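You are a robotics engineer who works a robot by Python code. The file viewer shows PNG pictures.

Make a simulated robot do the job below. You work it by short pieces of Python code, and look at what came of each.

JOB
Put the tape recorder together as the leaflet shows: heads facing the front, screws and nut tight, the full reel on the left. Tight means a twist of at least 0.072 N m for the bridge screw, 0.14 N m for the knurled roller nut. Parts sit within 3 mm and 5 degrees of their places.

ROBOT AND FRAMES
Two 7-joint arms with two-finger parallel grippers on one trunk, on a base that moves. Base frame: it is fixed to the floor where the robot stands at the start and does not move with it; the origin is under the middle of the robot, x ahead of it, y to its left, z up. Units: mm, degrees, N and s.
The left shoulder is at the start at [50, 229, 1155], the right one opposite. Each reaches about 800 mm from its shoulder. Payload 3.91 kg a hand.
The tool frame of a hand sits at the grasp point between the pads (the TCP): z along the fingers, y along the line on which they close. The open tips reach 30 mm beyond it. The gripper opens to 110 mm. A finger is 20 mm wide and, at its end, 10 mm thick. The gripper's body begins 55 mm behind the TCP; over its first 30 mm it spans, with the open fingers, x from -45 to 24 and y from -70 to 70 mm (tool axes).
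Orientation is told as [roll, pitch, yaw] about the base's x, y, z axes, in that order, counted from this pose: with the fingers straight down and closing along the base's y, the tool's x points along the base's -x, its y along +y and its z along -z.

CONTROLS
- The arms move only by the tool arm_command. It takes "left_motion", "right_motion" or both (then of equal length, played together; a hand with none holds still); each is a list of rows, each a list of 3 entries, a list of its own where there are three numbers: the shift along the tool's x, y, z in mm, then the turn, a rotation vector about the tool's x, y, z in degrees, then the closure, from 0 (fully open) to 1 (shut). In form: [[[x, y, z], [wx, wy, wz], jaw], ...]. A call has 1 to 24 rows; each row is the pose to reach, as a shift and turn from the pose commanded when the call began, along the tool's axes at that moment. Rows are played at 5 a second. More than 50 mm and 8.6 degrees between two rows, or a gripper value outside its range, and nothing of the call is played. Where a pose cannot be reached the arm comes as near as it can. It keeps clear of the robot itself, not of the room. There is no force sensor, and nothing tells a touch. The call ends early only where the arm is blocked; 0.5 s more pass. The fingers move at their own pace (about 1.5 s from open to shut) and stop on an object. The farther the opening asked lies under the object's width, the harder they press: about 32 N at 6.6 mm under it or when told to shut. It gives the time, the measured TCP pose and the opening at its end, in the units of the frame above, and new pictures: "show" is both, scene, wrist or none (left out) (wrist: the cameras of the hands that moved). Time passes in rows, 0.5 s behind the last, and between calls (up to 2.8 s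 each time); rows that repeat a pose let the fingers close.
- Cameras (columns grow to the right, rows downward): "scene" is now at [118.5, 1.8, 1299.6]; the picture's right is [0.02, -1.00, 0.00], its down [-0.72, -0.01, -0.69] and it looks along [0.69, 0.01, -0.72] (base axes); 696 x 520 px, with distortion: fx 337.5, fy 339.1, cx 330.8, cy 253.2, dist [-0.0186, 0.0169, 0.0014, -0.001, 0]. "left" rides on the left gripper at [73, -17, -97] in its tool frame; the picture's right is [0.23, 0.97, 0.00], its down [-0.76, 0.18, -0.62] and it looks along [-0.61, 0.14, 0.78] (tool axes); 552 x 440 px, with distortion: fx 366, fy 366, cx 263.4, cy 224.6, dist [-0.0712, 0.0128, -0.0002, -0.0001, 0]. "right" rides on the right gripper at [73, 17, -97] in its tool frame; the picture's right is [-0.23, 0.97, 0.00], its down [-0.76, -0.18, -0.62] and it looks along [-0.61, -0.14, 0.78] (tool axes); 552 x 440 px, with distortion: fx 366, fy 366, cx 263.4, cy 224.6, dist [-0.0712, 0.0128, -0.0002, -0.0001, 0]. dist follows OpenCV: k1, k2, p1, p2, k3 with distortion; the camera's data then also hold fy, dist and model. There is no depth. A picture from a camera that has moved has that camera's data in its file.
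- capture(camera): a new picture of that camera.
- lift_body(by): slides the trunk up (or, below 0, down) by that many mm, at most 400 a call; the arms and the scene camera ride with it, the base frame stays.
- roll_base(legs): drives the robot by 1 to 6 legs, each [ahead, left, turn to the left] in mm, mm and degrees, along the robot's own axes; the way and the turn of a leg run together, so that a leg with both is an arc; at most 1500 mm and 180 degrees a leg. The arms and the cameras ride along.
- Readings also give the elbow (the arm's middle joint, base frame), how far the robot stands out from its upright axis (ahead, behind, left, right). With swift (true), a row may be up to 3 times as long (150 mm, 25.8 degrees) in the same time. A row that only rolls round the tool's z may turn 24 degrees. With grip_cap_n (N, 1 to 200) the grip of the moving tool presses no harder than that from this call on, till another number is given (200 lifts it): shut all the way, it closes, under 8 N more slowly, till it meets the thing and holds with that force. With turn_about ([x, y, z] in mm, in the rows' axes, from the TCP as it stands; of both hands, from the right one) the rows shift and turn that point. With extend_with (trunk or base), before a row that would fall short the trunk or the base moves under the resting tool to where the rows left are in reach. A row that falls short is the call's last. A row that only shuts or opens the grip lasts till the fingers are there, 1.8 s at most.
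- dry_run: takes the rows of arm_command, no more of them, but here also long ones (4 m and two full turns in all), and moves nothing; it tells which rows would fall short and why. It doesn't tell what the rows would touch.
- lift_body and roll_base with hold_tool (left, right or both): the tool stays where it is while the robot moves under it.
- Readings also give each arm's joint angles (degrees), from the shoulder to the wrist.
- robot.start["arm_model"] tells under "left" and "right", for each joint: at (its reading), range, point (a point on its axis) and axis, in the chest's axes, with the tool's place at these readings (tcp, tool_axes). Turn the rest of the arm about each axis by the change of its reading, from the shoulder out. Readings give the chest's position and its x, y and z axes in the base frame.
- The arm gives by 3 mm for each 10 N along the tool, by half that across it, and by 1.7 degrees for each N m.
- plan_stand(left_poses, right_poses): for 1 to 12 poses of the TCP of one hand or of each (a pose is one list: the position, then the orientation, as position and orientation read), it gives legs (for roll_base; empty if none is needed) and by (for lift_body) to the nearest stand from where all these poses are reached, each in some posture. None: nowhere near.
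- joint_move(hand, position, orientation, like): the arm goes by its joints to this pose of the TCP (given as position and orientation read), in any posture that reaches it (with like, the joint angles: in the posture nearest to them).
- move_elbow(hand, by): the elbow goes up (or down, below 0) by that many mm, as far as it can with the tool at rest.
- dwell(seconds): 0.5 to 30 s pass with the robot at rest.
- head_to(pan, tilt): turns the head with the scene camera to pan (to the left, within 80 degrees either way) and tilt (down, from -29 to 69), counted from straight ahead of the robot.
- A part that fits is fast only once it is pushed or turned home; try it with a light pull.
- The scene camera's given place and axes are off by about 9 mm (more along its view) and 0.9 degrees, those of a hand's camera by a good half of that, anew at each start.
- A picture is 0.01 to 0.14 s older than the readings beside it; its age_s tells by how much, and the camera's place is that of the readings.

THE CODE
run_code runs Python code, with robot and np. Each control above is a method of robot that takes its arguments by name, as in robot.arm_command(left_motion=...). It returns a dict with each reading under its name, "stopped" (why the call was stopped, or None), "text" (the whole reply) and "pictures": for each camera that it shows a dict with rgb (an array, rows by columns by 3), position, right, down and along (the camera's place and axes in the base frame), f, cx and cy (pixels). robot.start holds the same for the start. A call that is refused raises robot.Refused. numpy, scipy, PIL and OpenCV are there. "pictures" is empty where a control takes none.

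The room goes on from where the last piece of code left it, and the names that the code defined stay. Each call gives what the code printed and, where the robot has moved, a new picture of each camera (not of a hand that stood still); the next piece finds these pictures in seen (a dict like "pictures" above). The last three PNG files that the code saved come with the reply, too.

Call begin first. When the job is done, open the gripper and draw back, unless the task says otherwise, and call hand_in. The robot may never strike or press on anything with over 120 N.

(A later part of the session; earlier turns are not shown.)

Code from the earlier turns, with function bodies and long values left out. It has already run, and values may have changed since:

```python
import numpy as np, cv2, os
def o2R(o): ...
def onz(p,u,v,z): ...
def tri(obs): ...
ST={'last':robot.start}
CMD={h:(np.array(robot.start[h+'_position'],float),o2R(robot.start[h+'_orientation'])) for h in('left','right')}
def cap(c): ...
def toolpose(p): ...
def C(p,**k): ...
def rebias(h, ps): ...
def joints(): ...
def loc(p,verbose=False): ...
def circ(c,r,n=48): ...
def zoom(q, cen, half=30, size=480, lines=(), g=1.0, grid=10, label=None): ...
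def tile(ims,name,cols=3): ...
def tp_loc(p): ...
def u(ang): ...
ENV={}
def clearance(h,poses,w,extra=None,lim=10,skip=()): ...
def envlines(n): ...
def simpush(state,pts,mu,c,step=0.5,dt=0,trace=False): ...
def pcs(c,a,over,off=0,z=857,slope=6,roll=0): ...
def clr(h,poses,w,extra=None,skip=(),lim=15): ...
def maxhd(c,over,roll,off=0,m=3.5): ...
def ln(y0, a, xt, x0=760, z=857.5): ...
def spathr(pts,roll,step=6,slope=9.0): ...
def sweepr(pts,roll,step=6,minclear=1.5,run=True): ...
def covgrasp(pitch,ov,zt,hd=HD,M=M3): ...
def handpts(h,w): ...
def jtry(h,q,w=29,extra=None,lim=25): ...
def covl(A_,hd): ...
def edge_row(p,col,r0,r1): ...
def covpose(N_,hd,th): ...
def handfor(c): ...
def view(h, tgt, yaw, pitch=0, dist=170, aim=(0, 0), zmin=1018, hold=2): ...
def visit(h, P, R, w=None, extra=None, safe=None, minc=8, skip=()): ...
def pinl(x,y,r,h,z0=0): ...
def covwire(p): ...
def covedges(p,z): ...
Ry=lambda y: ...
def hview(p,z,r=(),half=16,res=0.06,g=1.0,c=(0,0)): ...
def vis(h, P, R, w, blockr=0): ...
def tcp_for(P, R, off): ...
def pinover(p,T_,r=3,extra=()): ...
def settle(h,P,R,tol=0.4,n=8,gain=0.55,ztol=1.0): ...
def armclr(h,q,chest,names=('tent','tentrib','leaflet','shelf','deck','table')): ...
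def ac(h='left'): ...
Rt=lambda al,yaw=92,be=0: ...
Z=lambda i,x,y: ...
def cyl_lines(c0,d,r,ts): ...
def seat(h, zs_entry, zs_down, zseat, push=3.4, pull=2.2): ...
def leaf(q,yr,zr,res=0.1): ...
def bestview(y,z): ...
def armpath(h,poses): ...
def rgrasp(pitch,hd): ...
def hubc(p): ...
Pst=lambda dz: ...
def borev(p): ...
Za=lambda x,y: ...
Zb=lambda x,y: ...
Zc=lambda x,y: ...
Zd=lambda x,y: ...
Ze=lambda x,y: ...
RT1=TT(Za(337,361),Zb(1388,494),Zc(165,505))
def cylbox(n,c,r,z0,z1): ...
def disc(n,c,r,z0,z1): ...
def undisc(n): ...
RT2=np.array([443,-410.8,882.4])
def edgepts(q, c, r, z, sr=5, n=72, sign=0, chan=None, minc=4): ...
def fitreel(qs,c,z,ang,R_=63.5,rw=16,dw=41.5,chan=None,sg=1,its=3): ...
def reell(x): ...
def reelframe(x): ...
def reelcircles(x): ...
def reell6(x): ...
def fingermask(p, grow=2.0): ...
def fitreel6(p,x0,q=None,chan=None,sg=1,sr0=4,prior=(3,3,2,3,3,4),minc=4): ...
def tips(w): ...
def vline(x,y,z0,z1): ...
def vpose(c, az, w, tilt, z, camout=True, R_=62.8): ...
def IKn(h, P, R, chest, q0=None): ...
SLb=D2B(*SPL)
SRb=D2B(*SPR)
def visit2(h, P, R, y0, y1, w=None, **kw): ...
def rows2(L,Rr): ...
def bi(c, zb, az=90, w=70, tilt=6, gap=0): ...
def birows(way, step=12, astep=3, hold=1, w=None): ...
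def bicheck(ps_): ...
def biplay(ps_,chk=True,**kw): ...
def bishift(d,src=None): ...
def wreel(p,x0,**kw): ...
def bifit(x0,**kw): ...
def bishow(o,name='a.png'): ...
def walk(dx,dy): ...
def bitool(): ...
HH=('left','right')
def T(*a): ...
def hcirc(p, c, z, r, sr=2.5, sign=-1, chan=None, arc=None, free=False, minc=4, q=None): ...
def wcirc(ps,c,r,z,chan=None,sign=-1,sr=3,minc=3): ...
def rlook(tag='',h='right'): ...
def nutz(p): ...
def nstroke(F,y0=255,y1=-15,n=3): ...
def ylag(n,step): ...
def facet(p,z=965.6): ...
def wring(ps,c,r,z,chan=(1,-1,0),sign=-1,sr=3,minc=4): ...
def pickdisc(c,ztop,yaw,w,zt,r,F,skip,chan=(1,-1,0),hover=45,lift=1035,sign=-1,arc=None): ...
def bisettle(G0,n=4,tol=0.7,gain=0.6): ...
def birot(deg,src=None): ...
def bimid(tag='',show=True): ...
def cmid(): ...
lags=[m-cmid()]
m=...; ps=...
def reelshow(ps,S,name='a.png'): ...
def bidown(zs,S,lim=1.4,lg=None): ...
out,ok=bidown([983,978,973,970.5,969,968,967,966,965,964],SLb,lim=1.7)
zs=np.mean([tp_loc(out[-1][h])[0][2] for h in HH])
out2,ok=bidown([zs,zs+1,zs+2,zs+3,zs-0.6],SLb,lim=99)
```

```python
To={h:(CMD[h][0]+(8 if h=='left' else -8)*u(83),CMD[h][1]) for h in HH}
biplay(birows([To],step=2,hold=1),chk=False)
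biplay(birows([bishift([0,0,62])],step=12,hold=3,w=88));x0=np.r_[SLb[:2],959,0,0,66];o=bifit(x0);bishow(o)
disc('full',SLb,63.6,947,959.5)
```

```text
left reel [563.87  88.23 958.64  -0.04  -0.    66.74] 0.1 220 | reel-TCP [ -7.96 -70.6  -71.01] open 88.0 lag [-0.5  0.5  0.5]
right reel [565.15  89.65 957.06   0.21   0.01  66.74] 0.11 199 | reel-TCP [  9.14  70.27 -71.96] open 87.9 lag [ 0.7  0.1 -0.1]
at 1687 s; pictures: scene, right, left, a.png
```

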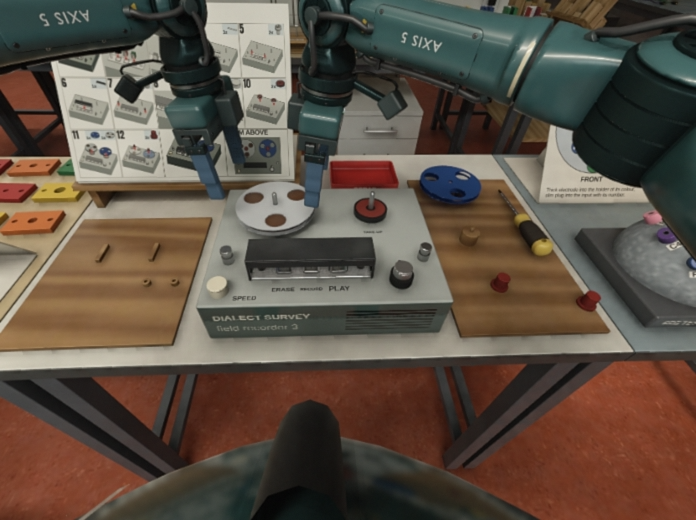

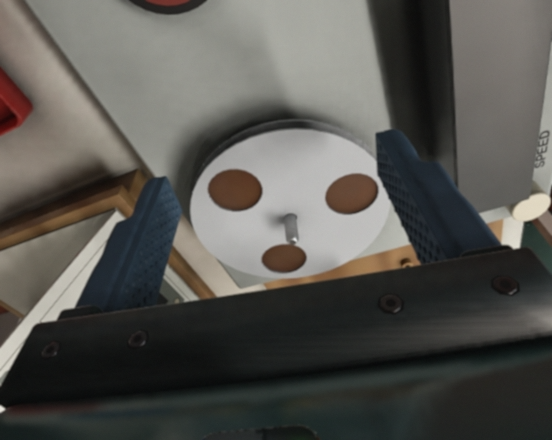

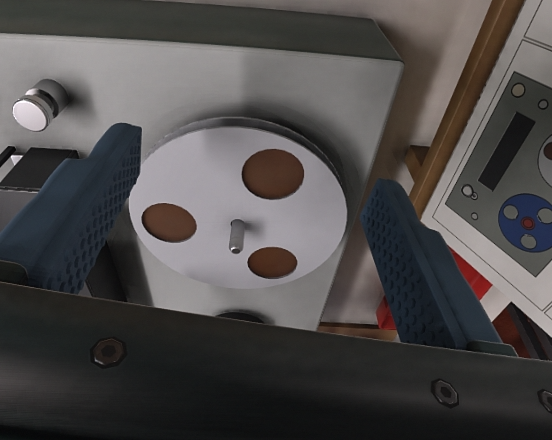

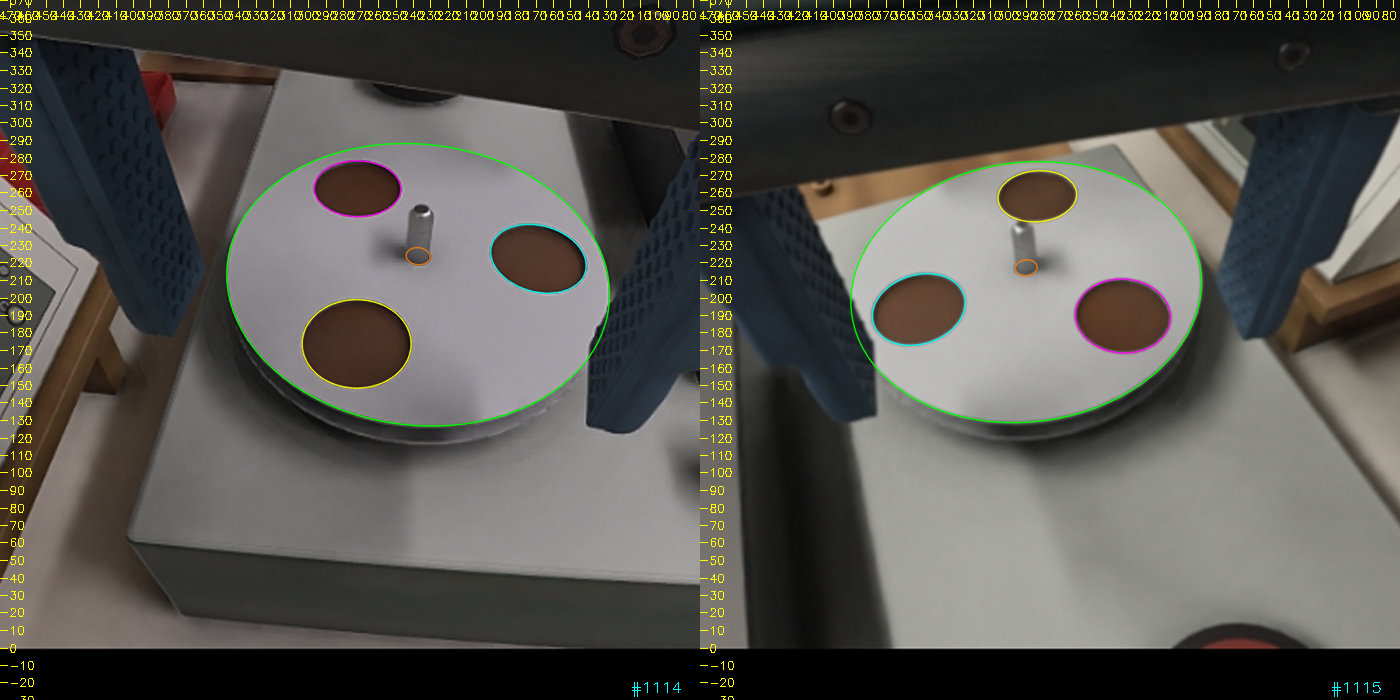

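```python
Hm=bi([470,10],1060,az=90,w=72,gap=25)
ps_=birows([bishift([0,0,25]),Hm],step=25,astep=3,hold=1,w=84);print([clr(h,ps_[h],88) for h in HH]);biplay(ps_)
BC=np.array([733,-258,892.6]);G=bi(BC,880.9+2.7,az=102,w=72);SKB=['blue%d'%i for i in range(6)]
ch=np.array([134,-150,1150.])
for h in HH: print(h,np.round(IKn(h,*G[h],ch)[0]));clearance(h,[(*G[h],0),(G[h][0]+[0,0,50],G[h][1],0),(G[h][0]+[0,0,120],G[h][1],0)],84,lim=40,skip=SKB)
print(ENV['sign'])
walk(0,-160);walk(125,0)
print(ST['last']['stands out'])
```

```text
[(15, None), (15, None)]
left [ 85.  -8. -95.  36. -86.  79. 145.]
clearance (mm, step of 3): [(('finger', 'matR'), (14.0, 0)), (('finger', 'table'), (21.1, 0)), (('body', 'deck'), (33.1, 0)), (('finger', 'deck'), (39.2, 0))]
right [ 86.  20. -95.  50. -83.  81. 107.]
clearance (mm, step of 3): [(('finger', 'matR'), (14.0, 0)), (('finger', 'table'), (21.1, 0)), (('cam', 'sign'), (21.7, 0)), (('finger', 'sdrv2'), (36.7, 0))]
(array([ 717., -460.,  851.]), array([[ 0.91,  0.  ,  0.42],
       [ 0.  ,  1.  ,  0.  ],
       [-0.42,  0.  ,  0.91]]), array([  -6., -400.,    0.]), array([ 60.,   4., 320.]))
walked [   0.6 -155.5    0.3] None [8.8, -148.8, 0.2] [1.0, 0.0023, 0.0]
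walked [123.8  -0.1  -0.1] None [131.4, -144.5, 0.1] [1.0, 0.0008, -0.0004]
[519.0, 295.0, 432.0, 431.0]
at 1692 s; pictures: scene, right, left
```

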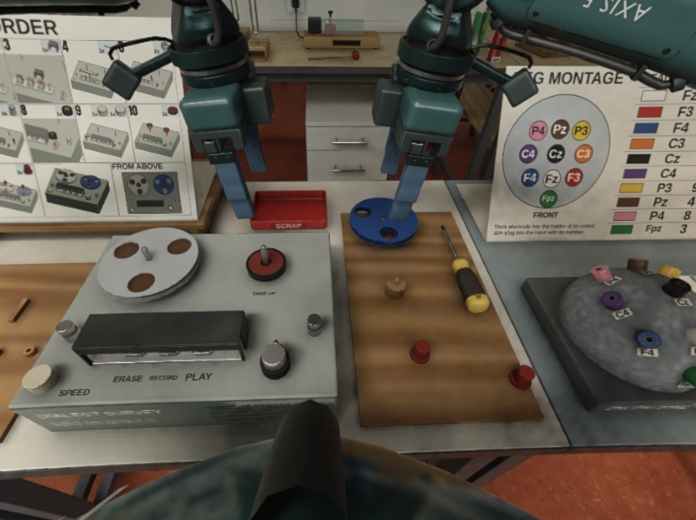

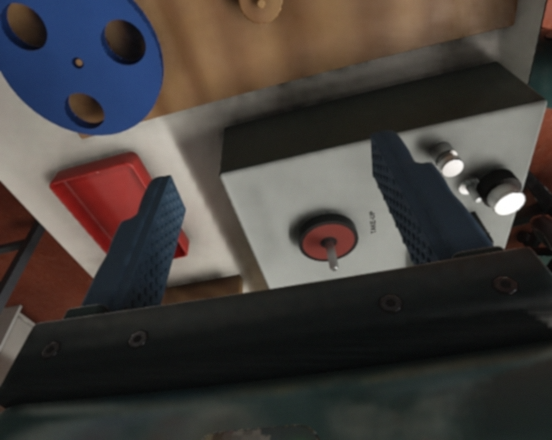

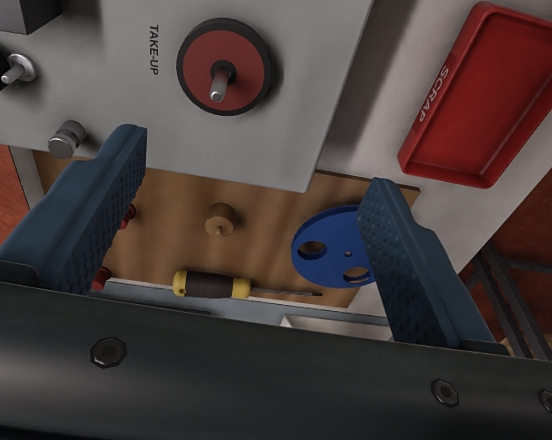

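```python
s=cap('scene');pl=cap('left');pr=cap('right')
for h,p in (('left',pl),('right',pr)): print(h,np.round(toolpose(p)[0]-CMD[h][0],1));rebias(h,[p])
print('sign BL',onz(C(s),489,240,851),'mat corner',onz(C(s),441,213,857.5),onz(C(pl),349,308,857.5))
o_,R_,lo,hi=ENV['sign'];edge=np.array([o_+R_@[lo[0],hi[1],z] for z in np.linspace(0,320,9)])
BC[:2]=tri([(C(pl),348,254),(C(pr),78,63)])[0][:2];print(tri([(C(pl),348,254),(C(pr),78,63)]))
tile([zoom(C(s),[480,160],half=130,size=620,lines=[edge,circ(BC,63.6)]),zoom(C(pl),[320,270],half=100,size=620,g=0.7,lines=[edge,circ(BC,63.6)])],'a.png',2)
```

```text
left [-2.2 -0.3 -0.5]
rebias [-2.19 -0.32 -0.47] [-0.12 -0.05 -0.39]
right [-1.3 -1.6 -1.2]
rebias [-1.35 -1.64 -1.18] [ 0.29 -0.17 -0.24]
sign BL [ 715.17 -448.61  851.  ] mat corner [ 787.41 -371.38  857.5 ] [ 801.16 -408.47  857.5 ]
(array([ 732.67, -256.62,  893.62]), [0.34, 0.34])
at 1692 s; pictures: a.png
```

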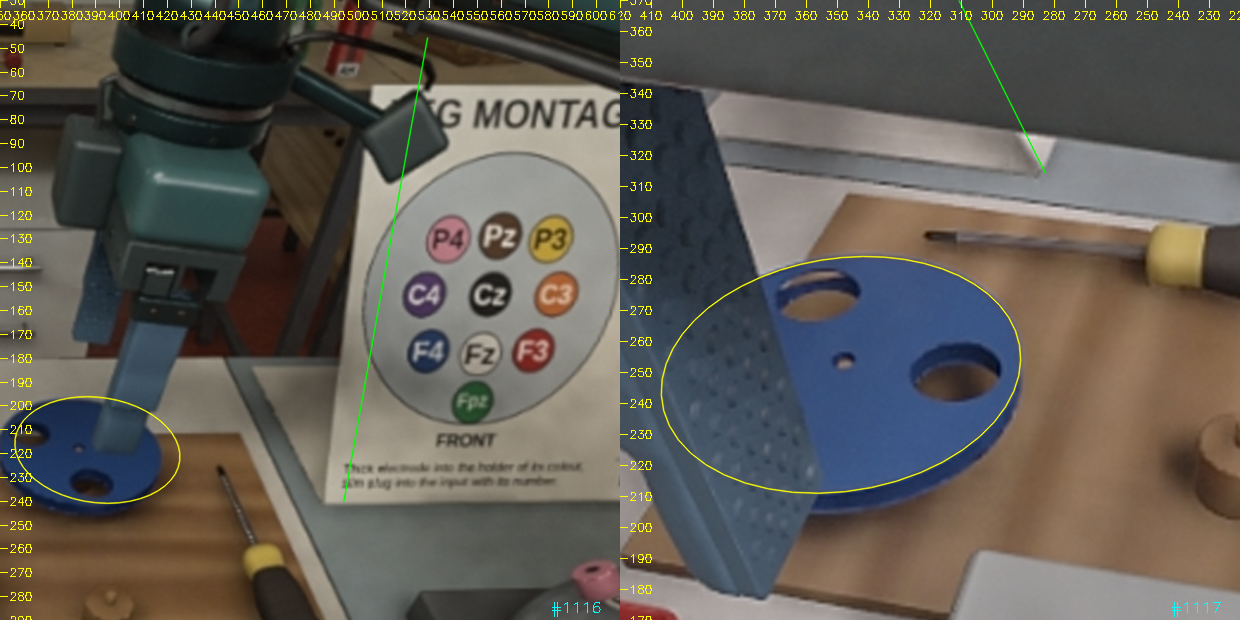

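```python
BC=np.array([732.7,-256.8,893.]);G=bi(BC,881.2+2.7,az=102,w=72,gap=5)
ps_=birows([bishift([0,0,150],G),bishift([0,0,55],G)],step=20,astep=3,hold=2,w=84);cs=[clr(h,ps_[h],84,lim=30) for h in HH];print(cs)
print(bicheck(birows([bishift([0,0,150],G),G],step=40)))
if min(c[0] for c in cs)>10:
    biplay(ps_);joints()
    pl=cap('left');print(np.degrees(np.arctan2(*(onz(C(pr),124,42,893)-BC)[1::-1])))
    ang=np.degrees(np.arctan2(*(onz(C(pr),124,42,893)-BC)[1::-1]))%120
    BK=dict(chan=(-0.5,0,1));x0=np.r_[BC,0,0,ang];o=bifit(x0,**BK);bishow(o)
```

```text
[(30, None), (30, None)]
(True, 'every row is in reach')
left [95.4, -7.9, -107.0, 37.4, -69.2, 78.8, 145.0] elbow [486.0, 22.3, 1175.2]
right [89.7, 21.5, -90.4, 50.4, -84.1, 87.6, 106.9] elbow [480.8, -469.9, 1147.8]
chest [132.5, -146.9, 1151.0]
-173.47747238858844
left reel [ 732.65 -257.29  892.89   -0.88    0.44   65.88] 0.23 206 | reel-TCP [ 13.24 -67.58 -65.92] open 83.9 lag [0.9 0.3 1.1]
right reel [ 733.77 -256.53  892.36    0.32    0.2    66.25] 0.18 175 | reel-TCP [-13.26  67.28 -65.12] open 83.8 lag [ 0.1 -0.3 -0.3]
at 1696 s; pictures: scene, right, left, a.png
```

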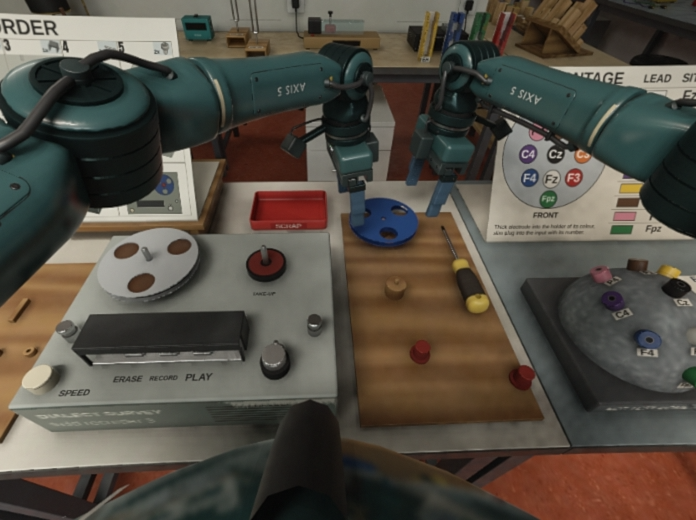

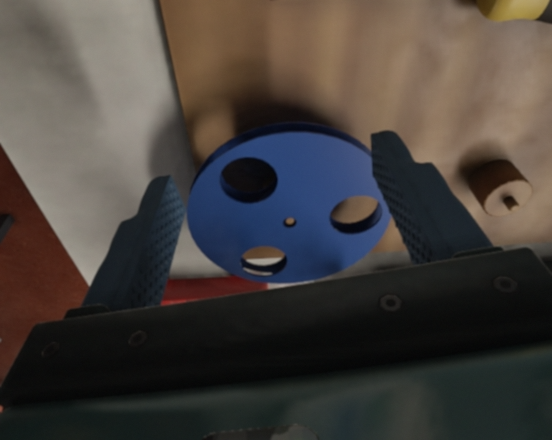

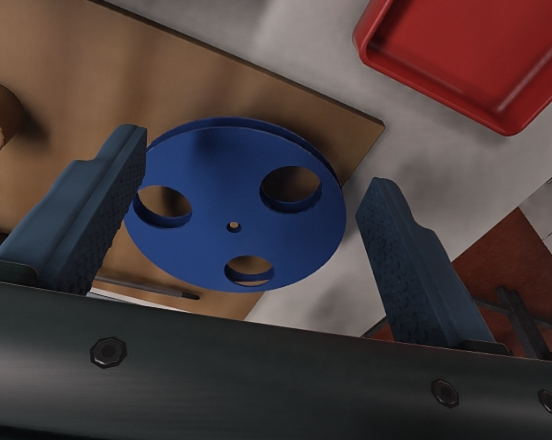

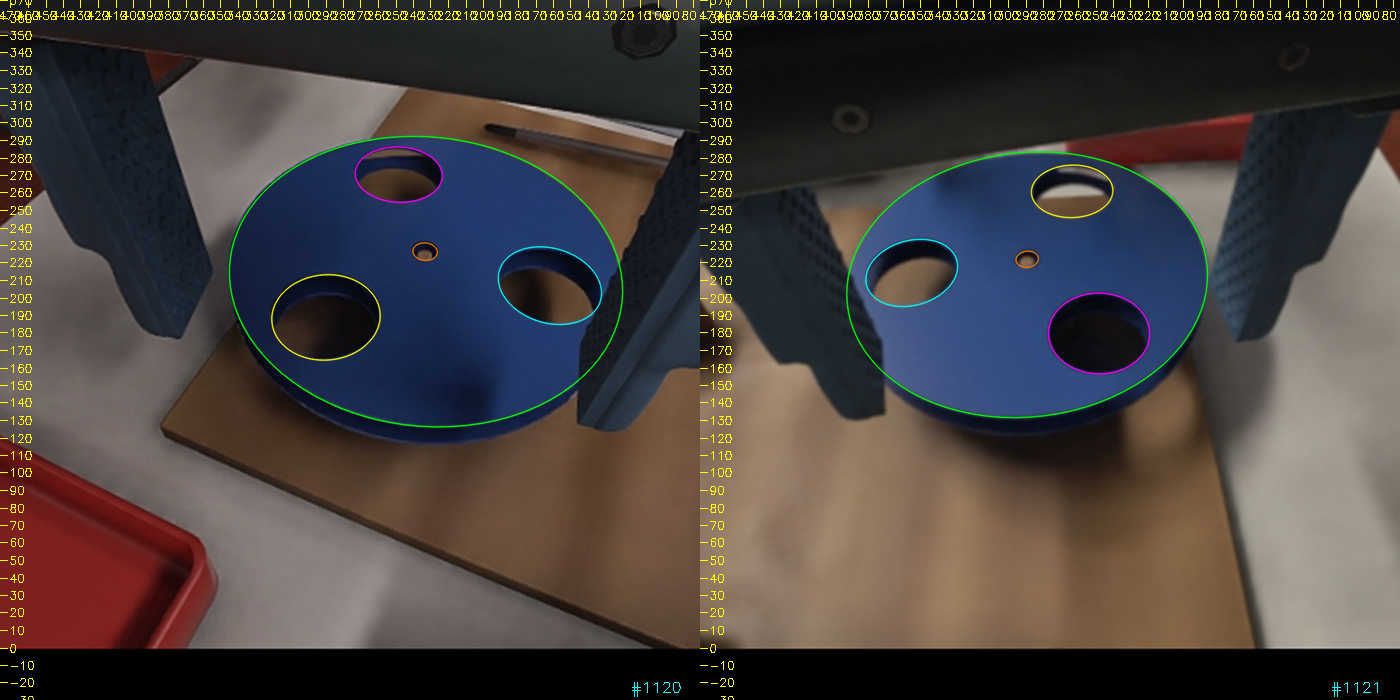

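```python
BC=np.array([733.2,-256.9,892.6]);G0=bi(BC,880.9+2.5,az=102,w=72);want={h:BC-G0[h][0] for h in HH};print(want)
T1={h:(CMD[h][0]+(o[h][2]-want[h])+(2.5 if h=='left' else -2.5)*u(102),CMD[h][1]) for h in HH}
biplay(birows([bishift([0,0,25],T1),T1],step=8,hold=2));x0=np.r_[BC,0,0,66.1];o=bifit(x0,prior=(3,3,1,0.4,0.4,0.5),**BK)
T3={h:(CMD[h][0]+(o[h][2]-want[h])*[0.9,0.9,0.6],CMD[h][1]) for h in HH}
biplay(birows([T3],step=2,hold=2));o=bifit(x0,prior=(3,3,1,0.4,0.4,0.5),**BK);bishow(o);m,l,ps=bimid()
```

```text
{'left': array([ 13.15, -61.87,  -9.65]), 'right': array([-13.15,  61.87,  -9.65])}
left reel [ 733.55 -258.01  893.38   -2.33    0.3    65.28] 0.2 85 | reel-TCP [ 13.81 -64.71  -8.89] open 83.9 lag [1.7 0.  0.8]
right reel [ 732.43 -256.08  892.09    0.11    0.17   66.53] 0.08 71 | reel-TCP [-13.13  64.84 -10.44] open 83.8 lag [-1.7 -0.3  0.3]
left reel [ 733.51 -255.92  892.13   -0.63    0.72   65.87] 0.21 86 | reel-TCP [ 13.13 -61.14  -9.49] open 83.9 lag [ 1.7  1.1 -0.3]
right reel [ 733.27 -256.09  892.71    0.05    0.11   66.46] 0.09 70 | reel-TCP [-13.12  62.06 -10.28] open 83.8 lag [-0.9 -0.2  1.2]
 mid [ 733.39 -256.47  902.31] lag [0.39 0.43 0.45] dz L-R -1.4 span 126.1 words [0, 0] open [83.9, 83.8]
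at 1699 s; pictures: scene, right, left, a.png
```

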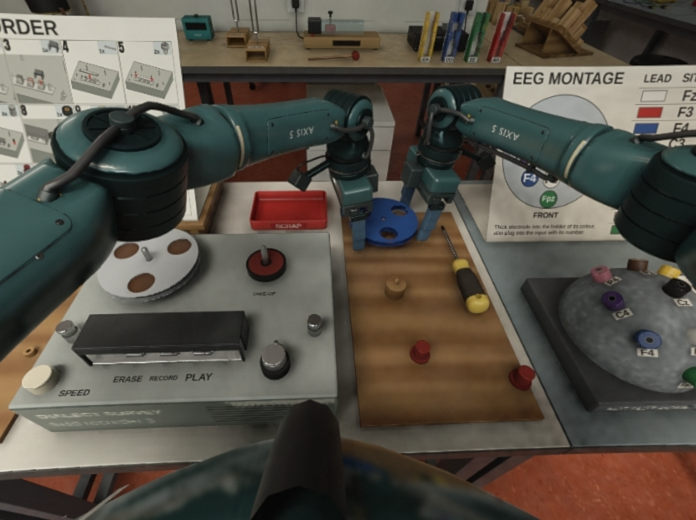

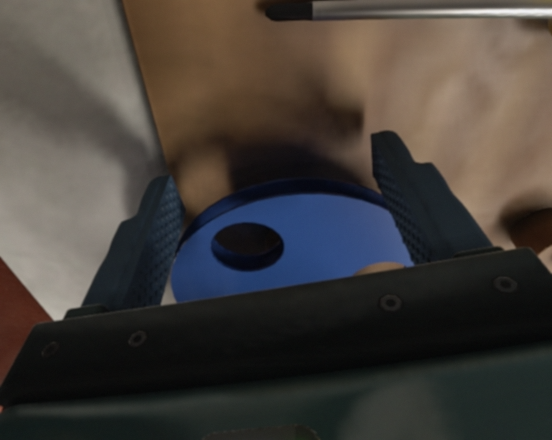

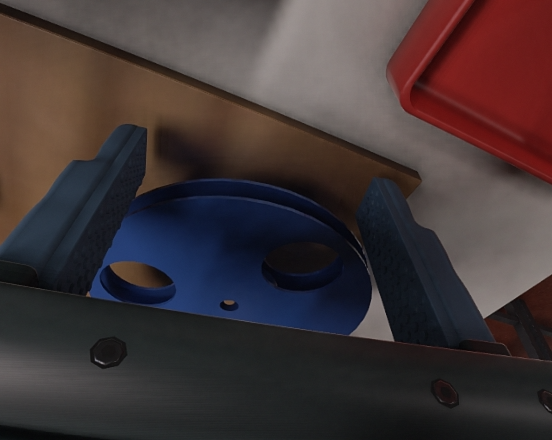

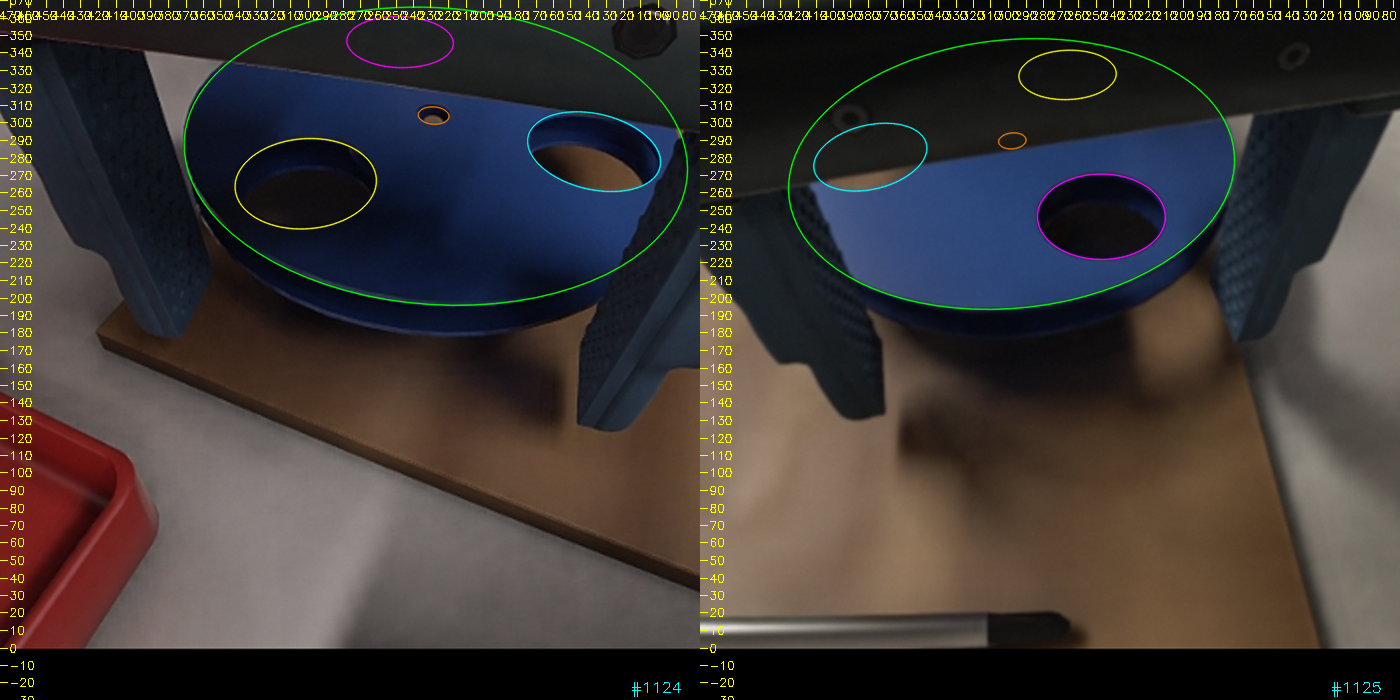

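```python
PRI=dict(prior=(3,3,1,0.4,0.4,2),**BK)
biplay(birows([bishift([0,0,0])],w=72,hold=4),chk=False)
biplay(birows([bishift([0,0,0])],w=61,hold=5),chk=False);o=bifit(x0,**PRI);m,l,ps=bimid()
Tq={h:(CMD[h][0]+(-1.0 if h=='left' else 1.0)*u(102),CMD[h][1]) for h in HH}
biplay(birows([Tq],hold=1),chk=False);ims=[]
for dz in (4,12):
    biplay(birows([bishift([0,0,dz])],step=2,hold=2));x0[2]+=dz;o=bifit(x0,**PRI)
    ims+=[zoom(C(o[h][0]),[276,230],half=130,size=520,g=0.7,lines=reell6(o[h][1])) for h in HH]
    if abs(o['right'][2][2]+10)>1.8: print('not following');break
tile(ims,'a.png',2)
```

```text
left reel [ 733.56 -258.69  892.28   -2.41    1.14   64.25] 0.12 58 | reel-TCP [ 12.88 -64.72  -9.26] open 62.3 lag [ 2.   1.9 -0.4]
right reel [ 733.04 -255.92  892.07    0.04    0.13   67.4 ] 0.09 54 | reel-TCP [-13.35  64.57 -10.74] open 61.5 lag [-0.9 -2.6  1. ]
 mid [ 733.53 -257.23  902.18] lag [ 0.54 -0.34  0.32] dz L-R -1.3 span 129.1 words [0, 0] open [62.3, 61.5]
left reel [ 734.44 -255.74  895.86   -0.04    0.31   67.33] 0.13 54 | reel-TCP [ 13.3  -62.48  -9.17] open 62.3 lag [ 2.3  3.6 -0.9]
right reel [ 734.38 -256.45  895.26    0.18    0.13   67.13] 0.09 54 | reel-TCP [-13.13  64.43 -10.54] open 61.5 lag [ 0.4 -3.9  0. ]
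left reel [ 733.33 -254.82  908.34    1.56    1.21   65.74] 0.1 56 | reel-TCP [ 12.3  -61.5   -9.51] open 62.2 lag [ 2.1  3.5 -0.1]
right reel [ 734.89 -256.14  907.84    0.24    0.21   67.34] 0.08 54 | reel-TCP [-13.37  63.27  -9.33] open 61.5 lag [ 1.2 -2.5 -0.6]
at 1705 s; pictures: scene, right, left, a.png
```

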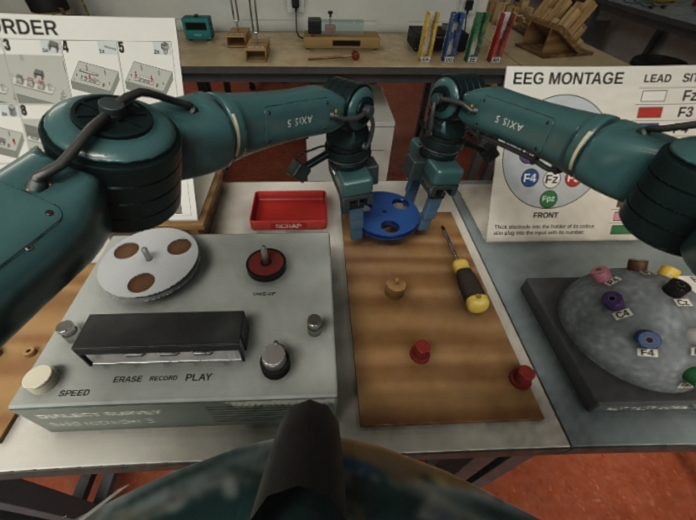

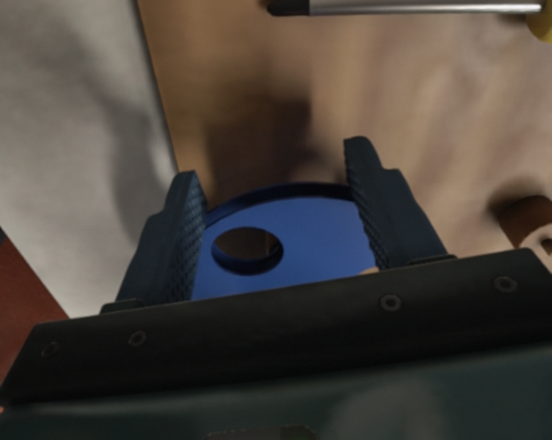

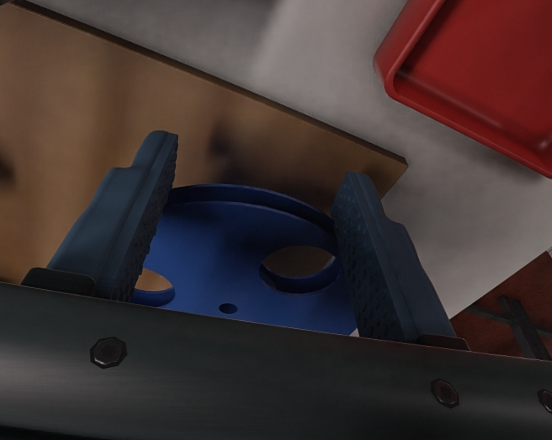

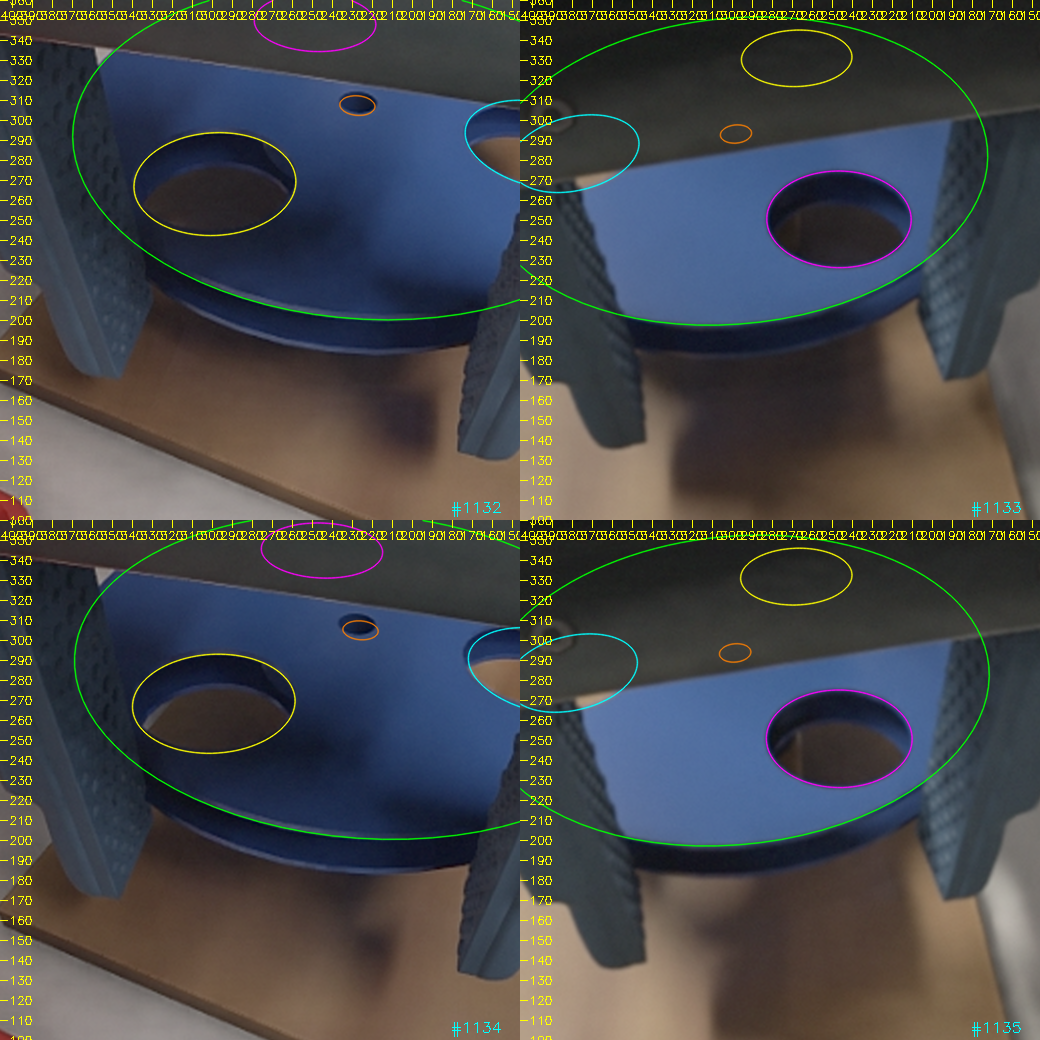

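```python
undisc('blue');cylbox('ped2',BC,15,857,890)
ps_=birows([bishift([0,0,1022-cmid()[2]])],step=7,hold=1);biplay(ps_);m,l,ps=bimid('up')
ps_=birows([bishift([-51,110,0])],step=8,hold=2);print([clr(h,ps_[h],62) for h in HH]);biplay(ps_);m,l,ps=bimid('centre');joints()
d=SRb[:2]-m[:2];walk(float(d[0]),float(d[1]));m,l,ps=bimid('walked')
tile([zoom(C(ps['left']),[228,300],half=40,size=400,g=0.7)],'a.png')
```

```text
up mid [ 733.79 -257.85 1022.11] lag [ 0.8  -0.95  0.11] dz L-R 0.8 span 129.5 words [0, 0] open [62.2, 61.3]
[(15, None), (15, None)]
centre mid [ 681.64 -147.02 1021.49] lag [-0.36 -0.12 -0.51] dz L-R -0.2 span 131.0 words [0, 0] open [61.8, 61.3]
left [107.7, 18.4, -107.0, 75.2, -68.8, 78.9, 155.3] elbow [471.8, 159.7, 1237.6]
right [95.6, 15.0, -88.2, 62.8, -82.2, 92.3, 126.5] elbow [488.0, -435.7, 1184.0]
chest [132.7, -147.1, 1151.0]
walked [-111.1   81.6   -1.6] None [22.2, -66.9, 0.2] [1.0, 0.0009, -0.0003]
walked mid [ 572.29  -65.39 1021.34] lag [ 1.4  -0.09 -0.66] dz L-R -0.3 span 129.8 words [0, 0] open [61.8, 61.3]
at 1717 s; pictures: scene, right, left, a.png
```

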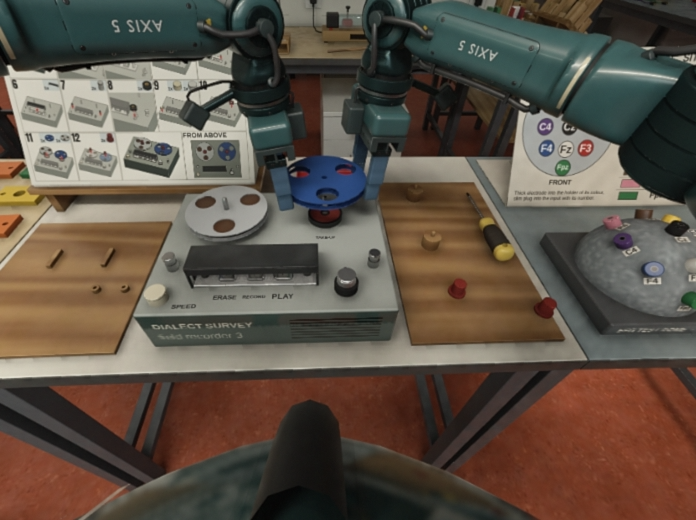

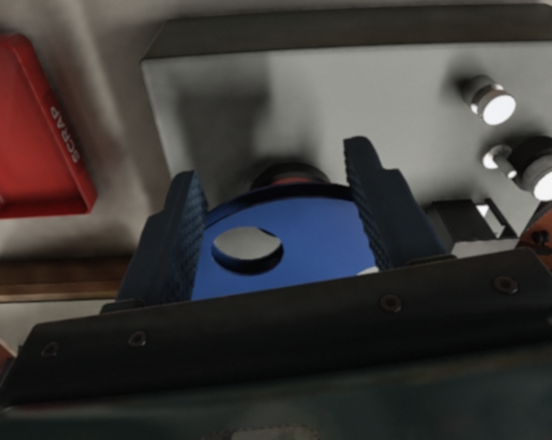

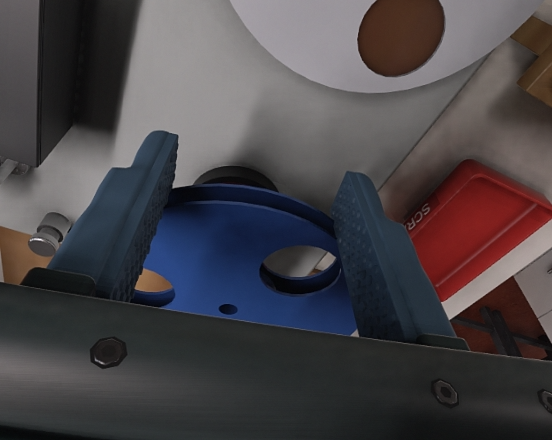

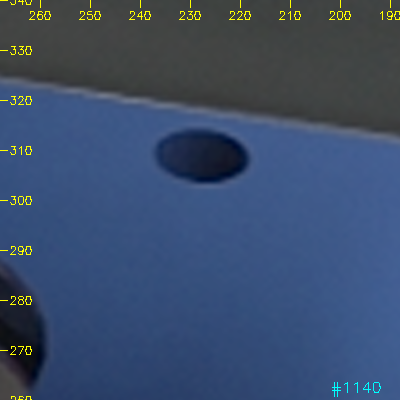

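```python
S=np.array([570.2,-67.4,979.2])
fin=bishift(np.r_[S[:2],968.5]-cmid());print([clr(h,[(*fin[h],0)],62,skip=['deck'],lim=30) for h in HH])
lags=[np.array([0.8,-0.1,0])]
for z in (1016,1012,1009,1006.5,1004):
    lg=np.mean(lags[-4:],0);biplay(birows([bishift(np.r_[S[:2],z]-lg*[1,1,0]-cmid())],step=4,hold=2),chk=False);m,l,ps=bimid(z);lags.append(l)
lg=np.mean(lags[-4:],0);print(lg)
out,ok=bidown([1002,1000.5,999,997.5,995.5,992,988],S,lim=1.0+max(0,lg[2]),lg=lg)
tile([zoom(C(ps['left']),[228,300],half=30,size=300,g=0.7) for ps in out],'a.png',4)
```

```text
[(17.3, ('finger', 'full3')), (27.8, ('finger', 'pR2'))]
1016 mid [ 570.82  -66.78 1015.51] lag [ 1.42  0.52 -0.49] dz L-R 1.1 span 129.5 words [0, 0] open [61.8, 61.3]
1012 mid [ 570.44  -66.87 1011.59] lag [ 1.35  0.74 -0.41] dz L-R 1.6 span 129.3 words [0, 0] open [61.8, 61.3]
1009 mid [ 569.64  -67.45 1008.59] lag [ 0.63  0.34 -0.41] dz L-R 1.6 span 129.6 words [0, 0] open [61.8, 61.3]
1006.5 mid [ 569.79  -67.71 1005.87] lag [ 0.64  0.07 -0.63] dz L-R 1.3 span 129.9 words [0, 0] open [61.8, 61.3]
1004 mid [ 570.44  -67.97 1004.38] lag [ 1.25 -0.15  0.38] dz L-R 1.2 span 130.1 words [0, 0] open [61.8, 61.3]
[ 0.97  0.25 -0.27]
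1002 mid [ 569.7   -67.37 1001.63] lag [ 0.47  0.28 -0.37] dz L-R 1.2 span 129.6 words [0, 0] open [61.8, 61.3]
1000.5 mid [ 569.96  -67.51 1000.3 ] lag [ 0.73  0.13 -0.2 ] dz L-R 0.6 span 129.3 words [0, 0] open [61.8, 61.3]
999 mid [570.54 -67.51 999.06] lag [1.3  0.14 0.06] dz L-R 1.0 span 128.1 words [0, 0] open [61.8, 61.3]
997.5 mid [570.12 -67.57 997.64] lag [0.88 0.08 0.14] dz L-R 1.2 span 128.6 words [0, 0] open [61.7, 61.3]
995.5 mid [569.72 -67.77 994.84] lag [ 0.48 -0.12 -0.66] dz L-R 0.0 span 129.3 words [0, 0] open [61.9, 61.3]
992 mid [569.09 -67.16 991.36] lag [-0.14  0.49 -0.64] dz L-R 0.6 span 130.5 words [0, 0] open [61.9, 61.3]
988 mid [569.65 -67.89 987.36] lag [ 0.41 -0.24 -0.64] dz L-R 1.1 span 130.0 words [0, 0] open [61.9, 61.3]
at 1726 s; pictures: scene, right, left, a.png
```

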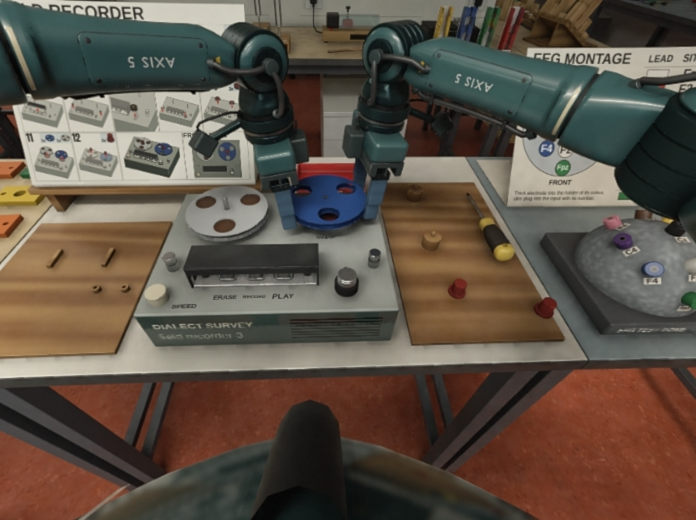

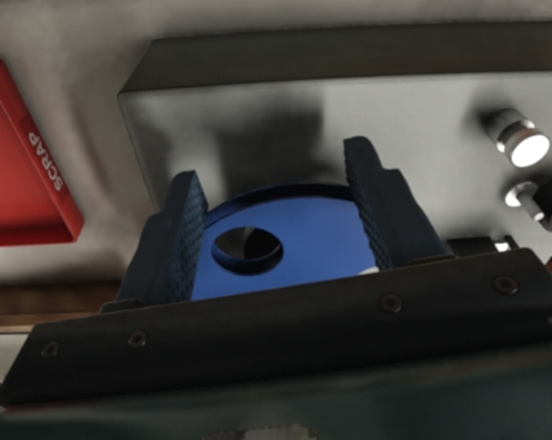

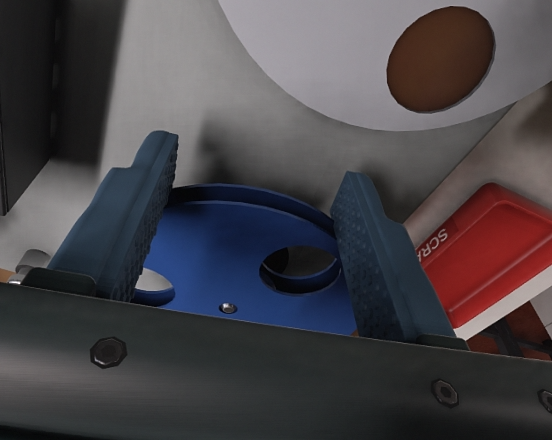

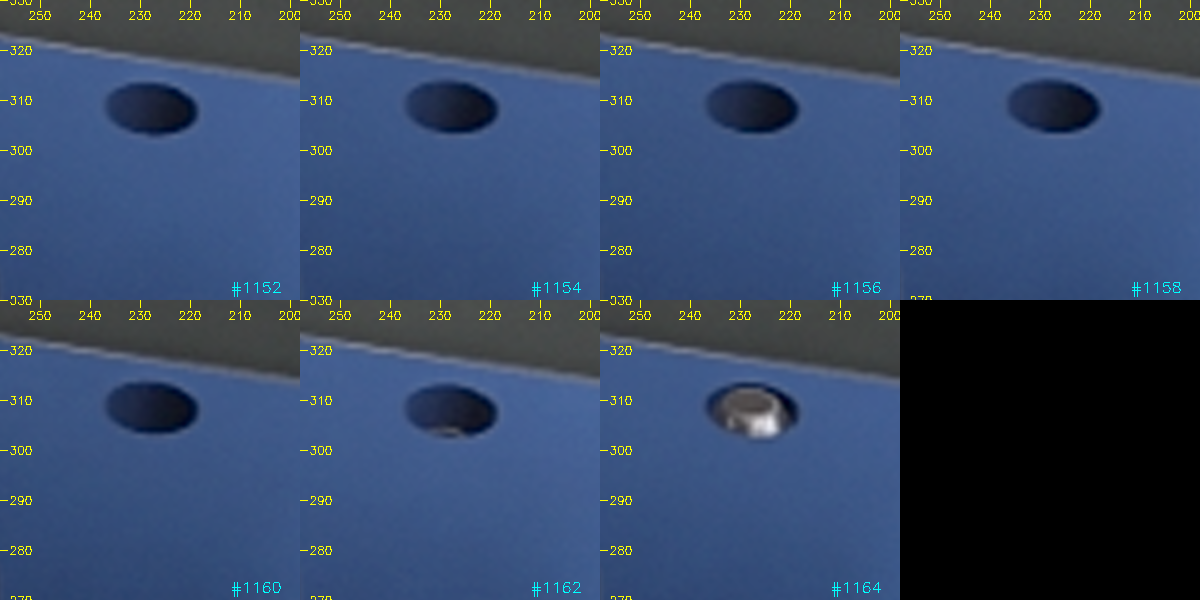

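```python
out,ok=bidown([983,978,973,970.5,969,968,967,966,965,964],S,lim=1.6)
zs=np.mean([tp_loc(out[-1][h])[0][2] for h in HH]);print('stop',zs)
if not ok and abs(zs-968.3)<1.8:
    out2,ok=bidown([zs-0.4],S,lim=99)
    To={h:(CMD[h][0]+(7 if h=='left' else -7)*u(102),CMD[h][1]) for h in HH}
    biplay(birows([To],step=2,hold=1),chk=False)
    biplay(birows([bishift([0,0,20])],step=10,hold=0))
    biplay(birows([bishift([0,0,45])],step=12,hold=3,w=88));x0=np.r_[S[:2],958.5,0,0,67];o=bifit(x0,**BK);bishow(o)
    disc('blue',SRb,63.6,947,959.5)
```

```text
983 mid [569.42 -67.07 982.92] lag [ 0.18  0.58 -0.08] dz L-R -1.1 span 129.6 words [0, 0] open [62.0, 61.5]
978 mid [569.92 -67.13 976.94] lag [ 0.69  0.51 -1.06] dz L-R -0.2 span 128.9 words [0, 0] open [62.0, 61.5]
973 mid [569.89 -67.16 972.92] lag [ 0.66  0.48 -0.08] dz L-R 1.7 span 129.0 words [0, 0] open [61.9, 61.7]
970.5 mid [569.71 -67.37 970.22] lag [ 0.47  0.28 -0.28] dz L-R 1.2 span 129.2 words [0, 0] open [61.9, 61.7]
969 mid [569.99 -67.42 967.93] lag [ 0.75  0.23 -1.07] dz L-R 1.8 span 129.6 words [0, 0] open [61.9, 61.7]
968 mid [570.2  -67.53 966.95] lag [ 0.97  0.12 -1.05] dz L-R 0.1 span 129.4 words [0, 0] open [62.2, 61.7]
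967 mid [570.12 -67.58 966.95] lag [ 0.89  0.07 -0.05] dz L-R 0.2 span 129.5 words [0, 0] open [62.2, 61.7]
966 mid [570.09 -67.6  966.92] lag [0.85 0.05 0.92] dz L-R 0.2 span 129.5 words [0, 0] open [62.2, 61.7]
965 mid [569.89 -67.52 966.76] lag [0.65 0.13 1.76] dz L-R 0.0 span 129.3 words [0, 0] open [62.2, 61.7]
held up
stop 966.7639668832619
966.3639668832619 mid [569.96 -67.46 966.77] lag [0.72 0.18 0.41] dz L-R 0.1 span 129.3 words [0, 0] open [62.2, 61.7]
left reel [570.16 -66.72 957.88  -0.34  -0.42  68.11] 0.23 220 | reel-TCP [ 15.49 -67.66 -74.06] open 87.9 lag [1.  1.7 0.5]
right reel [570.24 -66.65 957.36   0.36   0.06  67.69] 0.21 198 | reel-TCP [-14.51  67.05 -73.14] open 87.8 lag [-0.1  0.8 -0.8]
at 1736 s; pictures: scene, right, left, a.png
```

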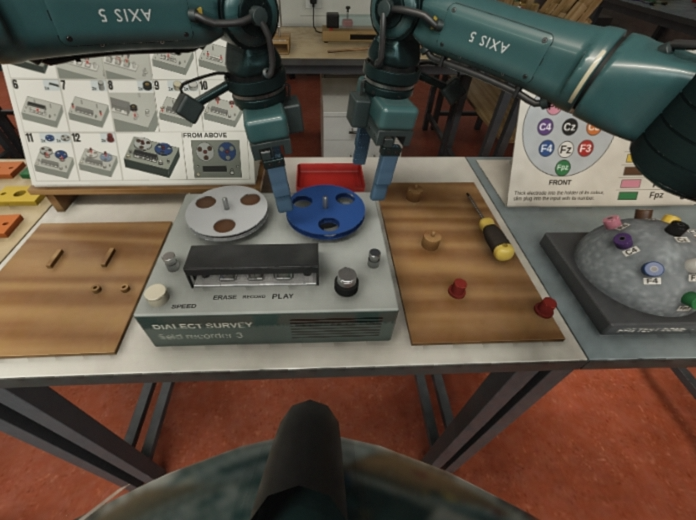

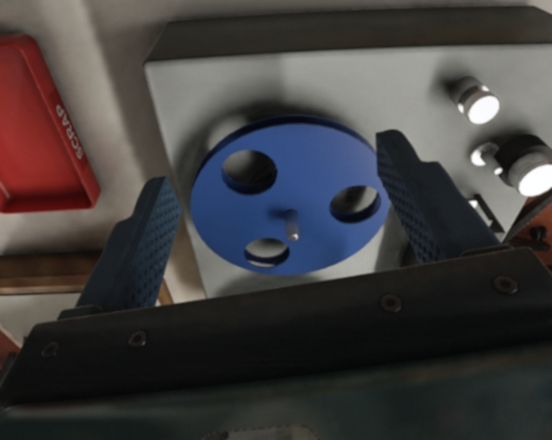

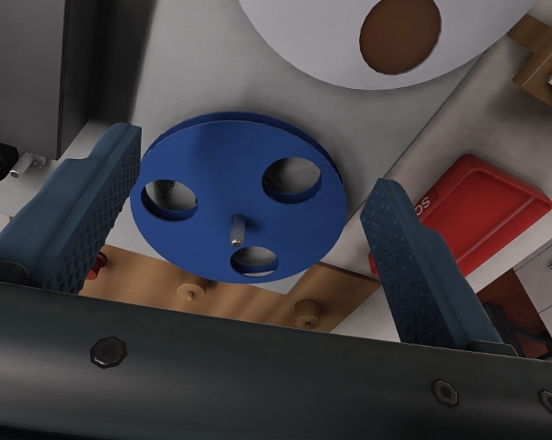

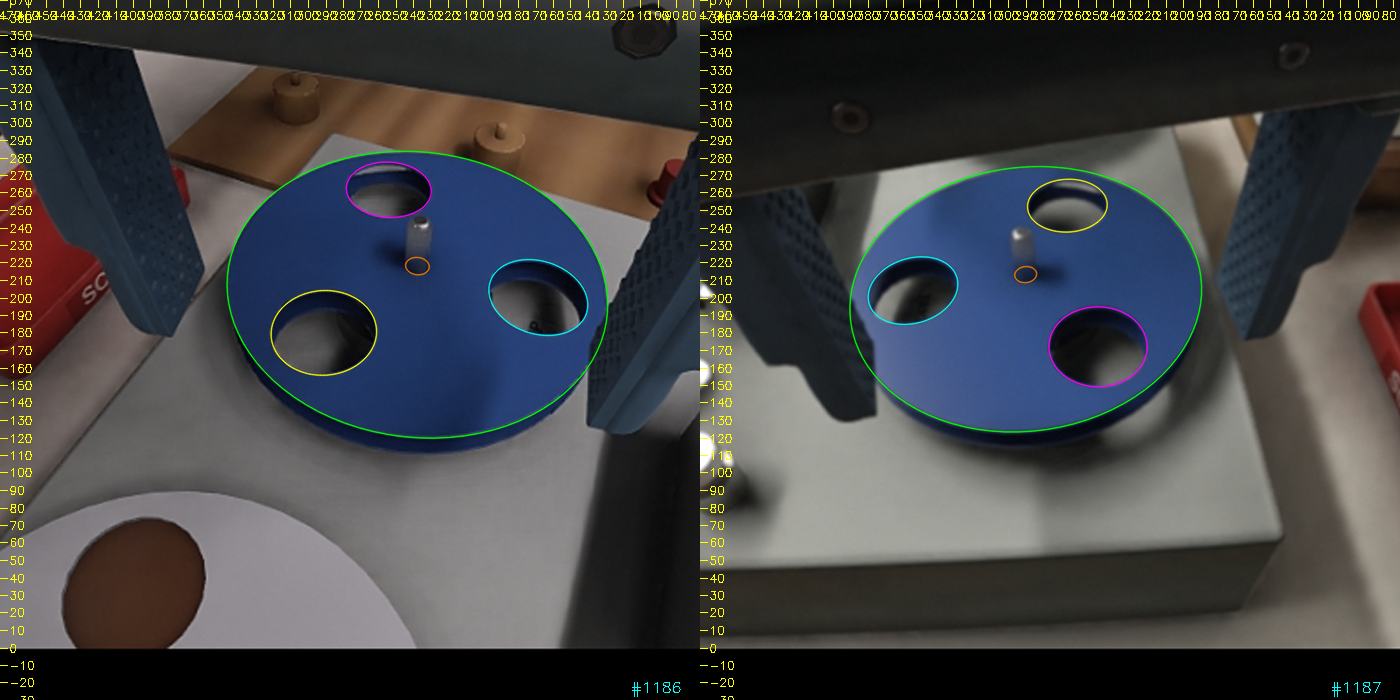

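```python
To={'left':(np.array([470,150,1075.]),o2R([0,0,-90])),'right':(np.array([480,-280,1060.]),o2R([0,0,95]))}
ps_=birows([bishift([0,0,25]),To],step=30,astep=4,hold=1,w=40);print([clr(h,ps_[h],88) for h in HH]);biplay(ps_)
ra=visit2('right',np.array([479.5,-284,950.]),Ry(-200),-265,-200,w=34,quiet=True)
rb=visit('right',np.array([479.5,-284,950.]),Ry(-110),w=34)
rc=visit('right',np.array([479.5,-284,950.]),Ry(-20),w=34)
print(RT1,RT2)
tile([zoom(C(k),[479.5,-284,872],half=45,size=480,g=0.7,lines=[circ([479.5,-284,882],9.5),circ([479.5,-284,857.5],14)]) for k in (ra,rb,rc)],'a.png')
```

```text
[(15, None), (15, None)]
[ 479.49 -283.92  882.36] [ 443.  -410.8  882.4]
at 1743 s; pictures: scene, right, left, a.png
```

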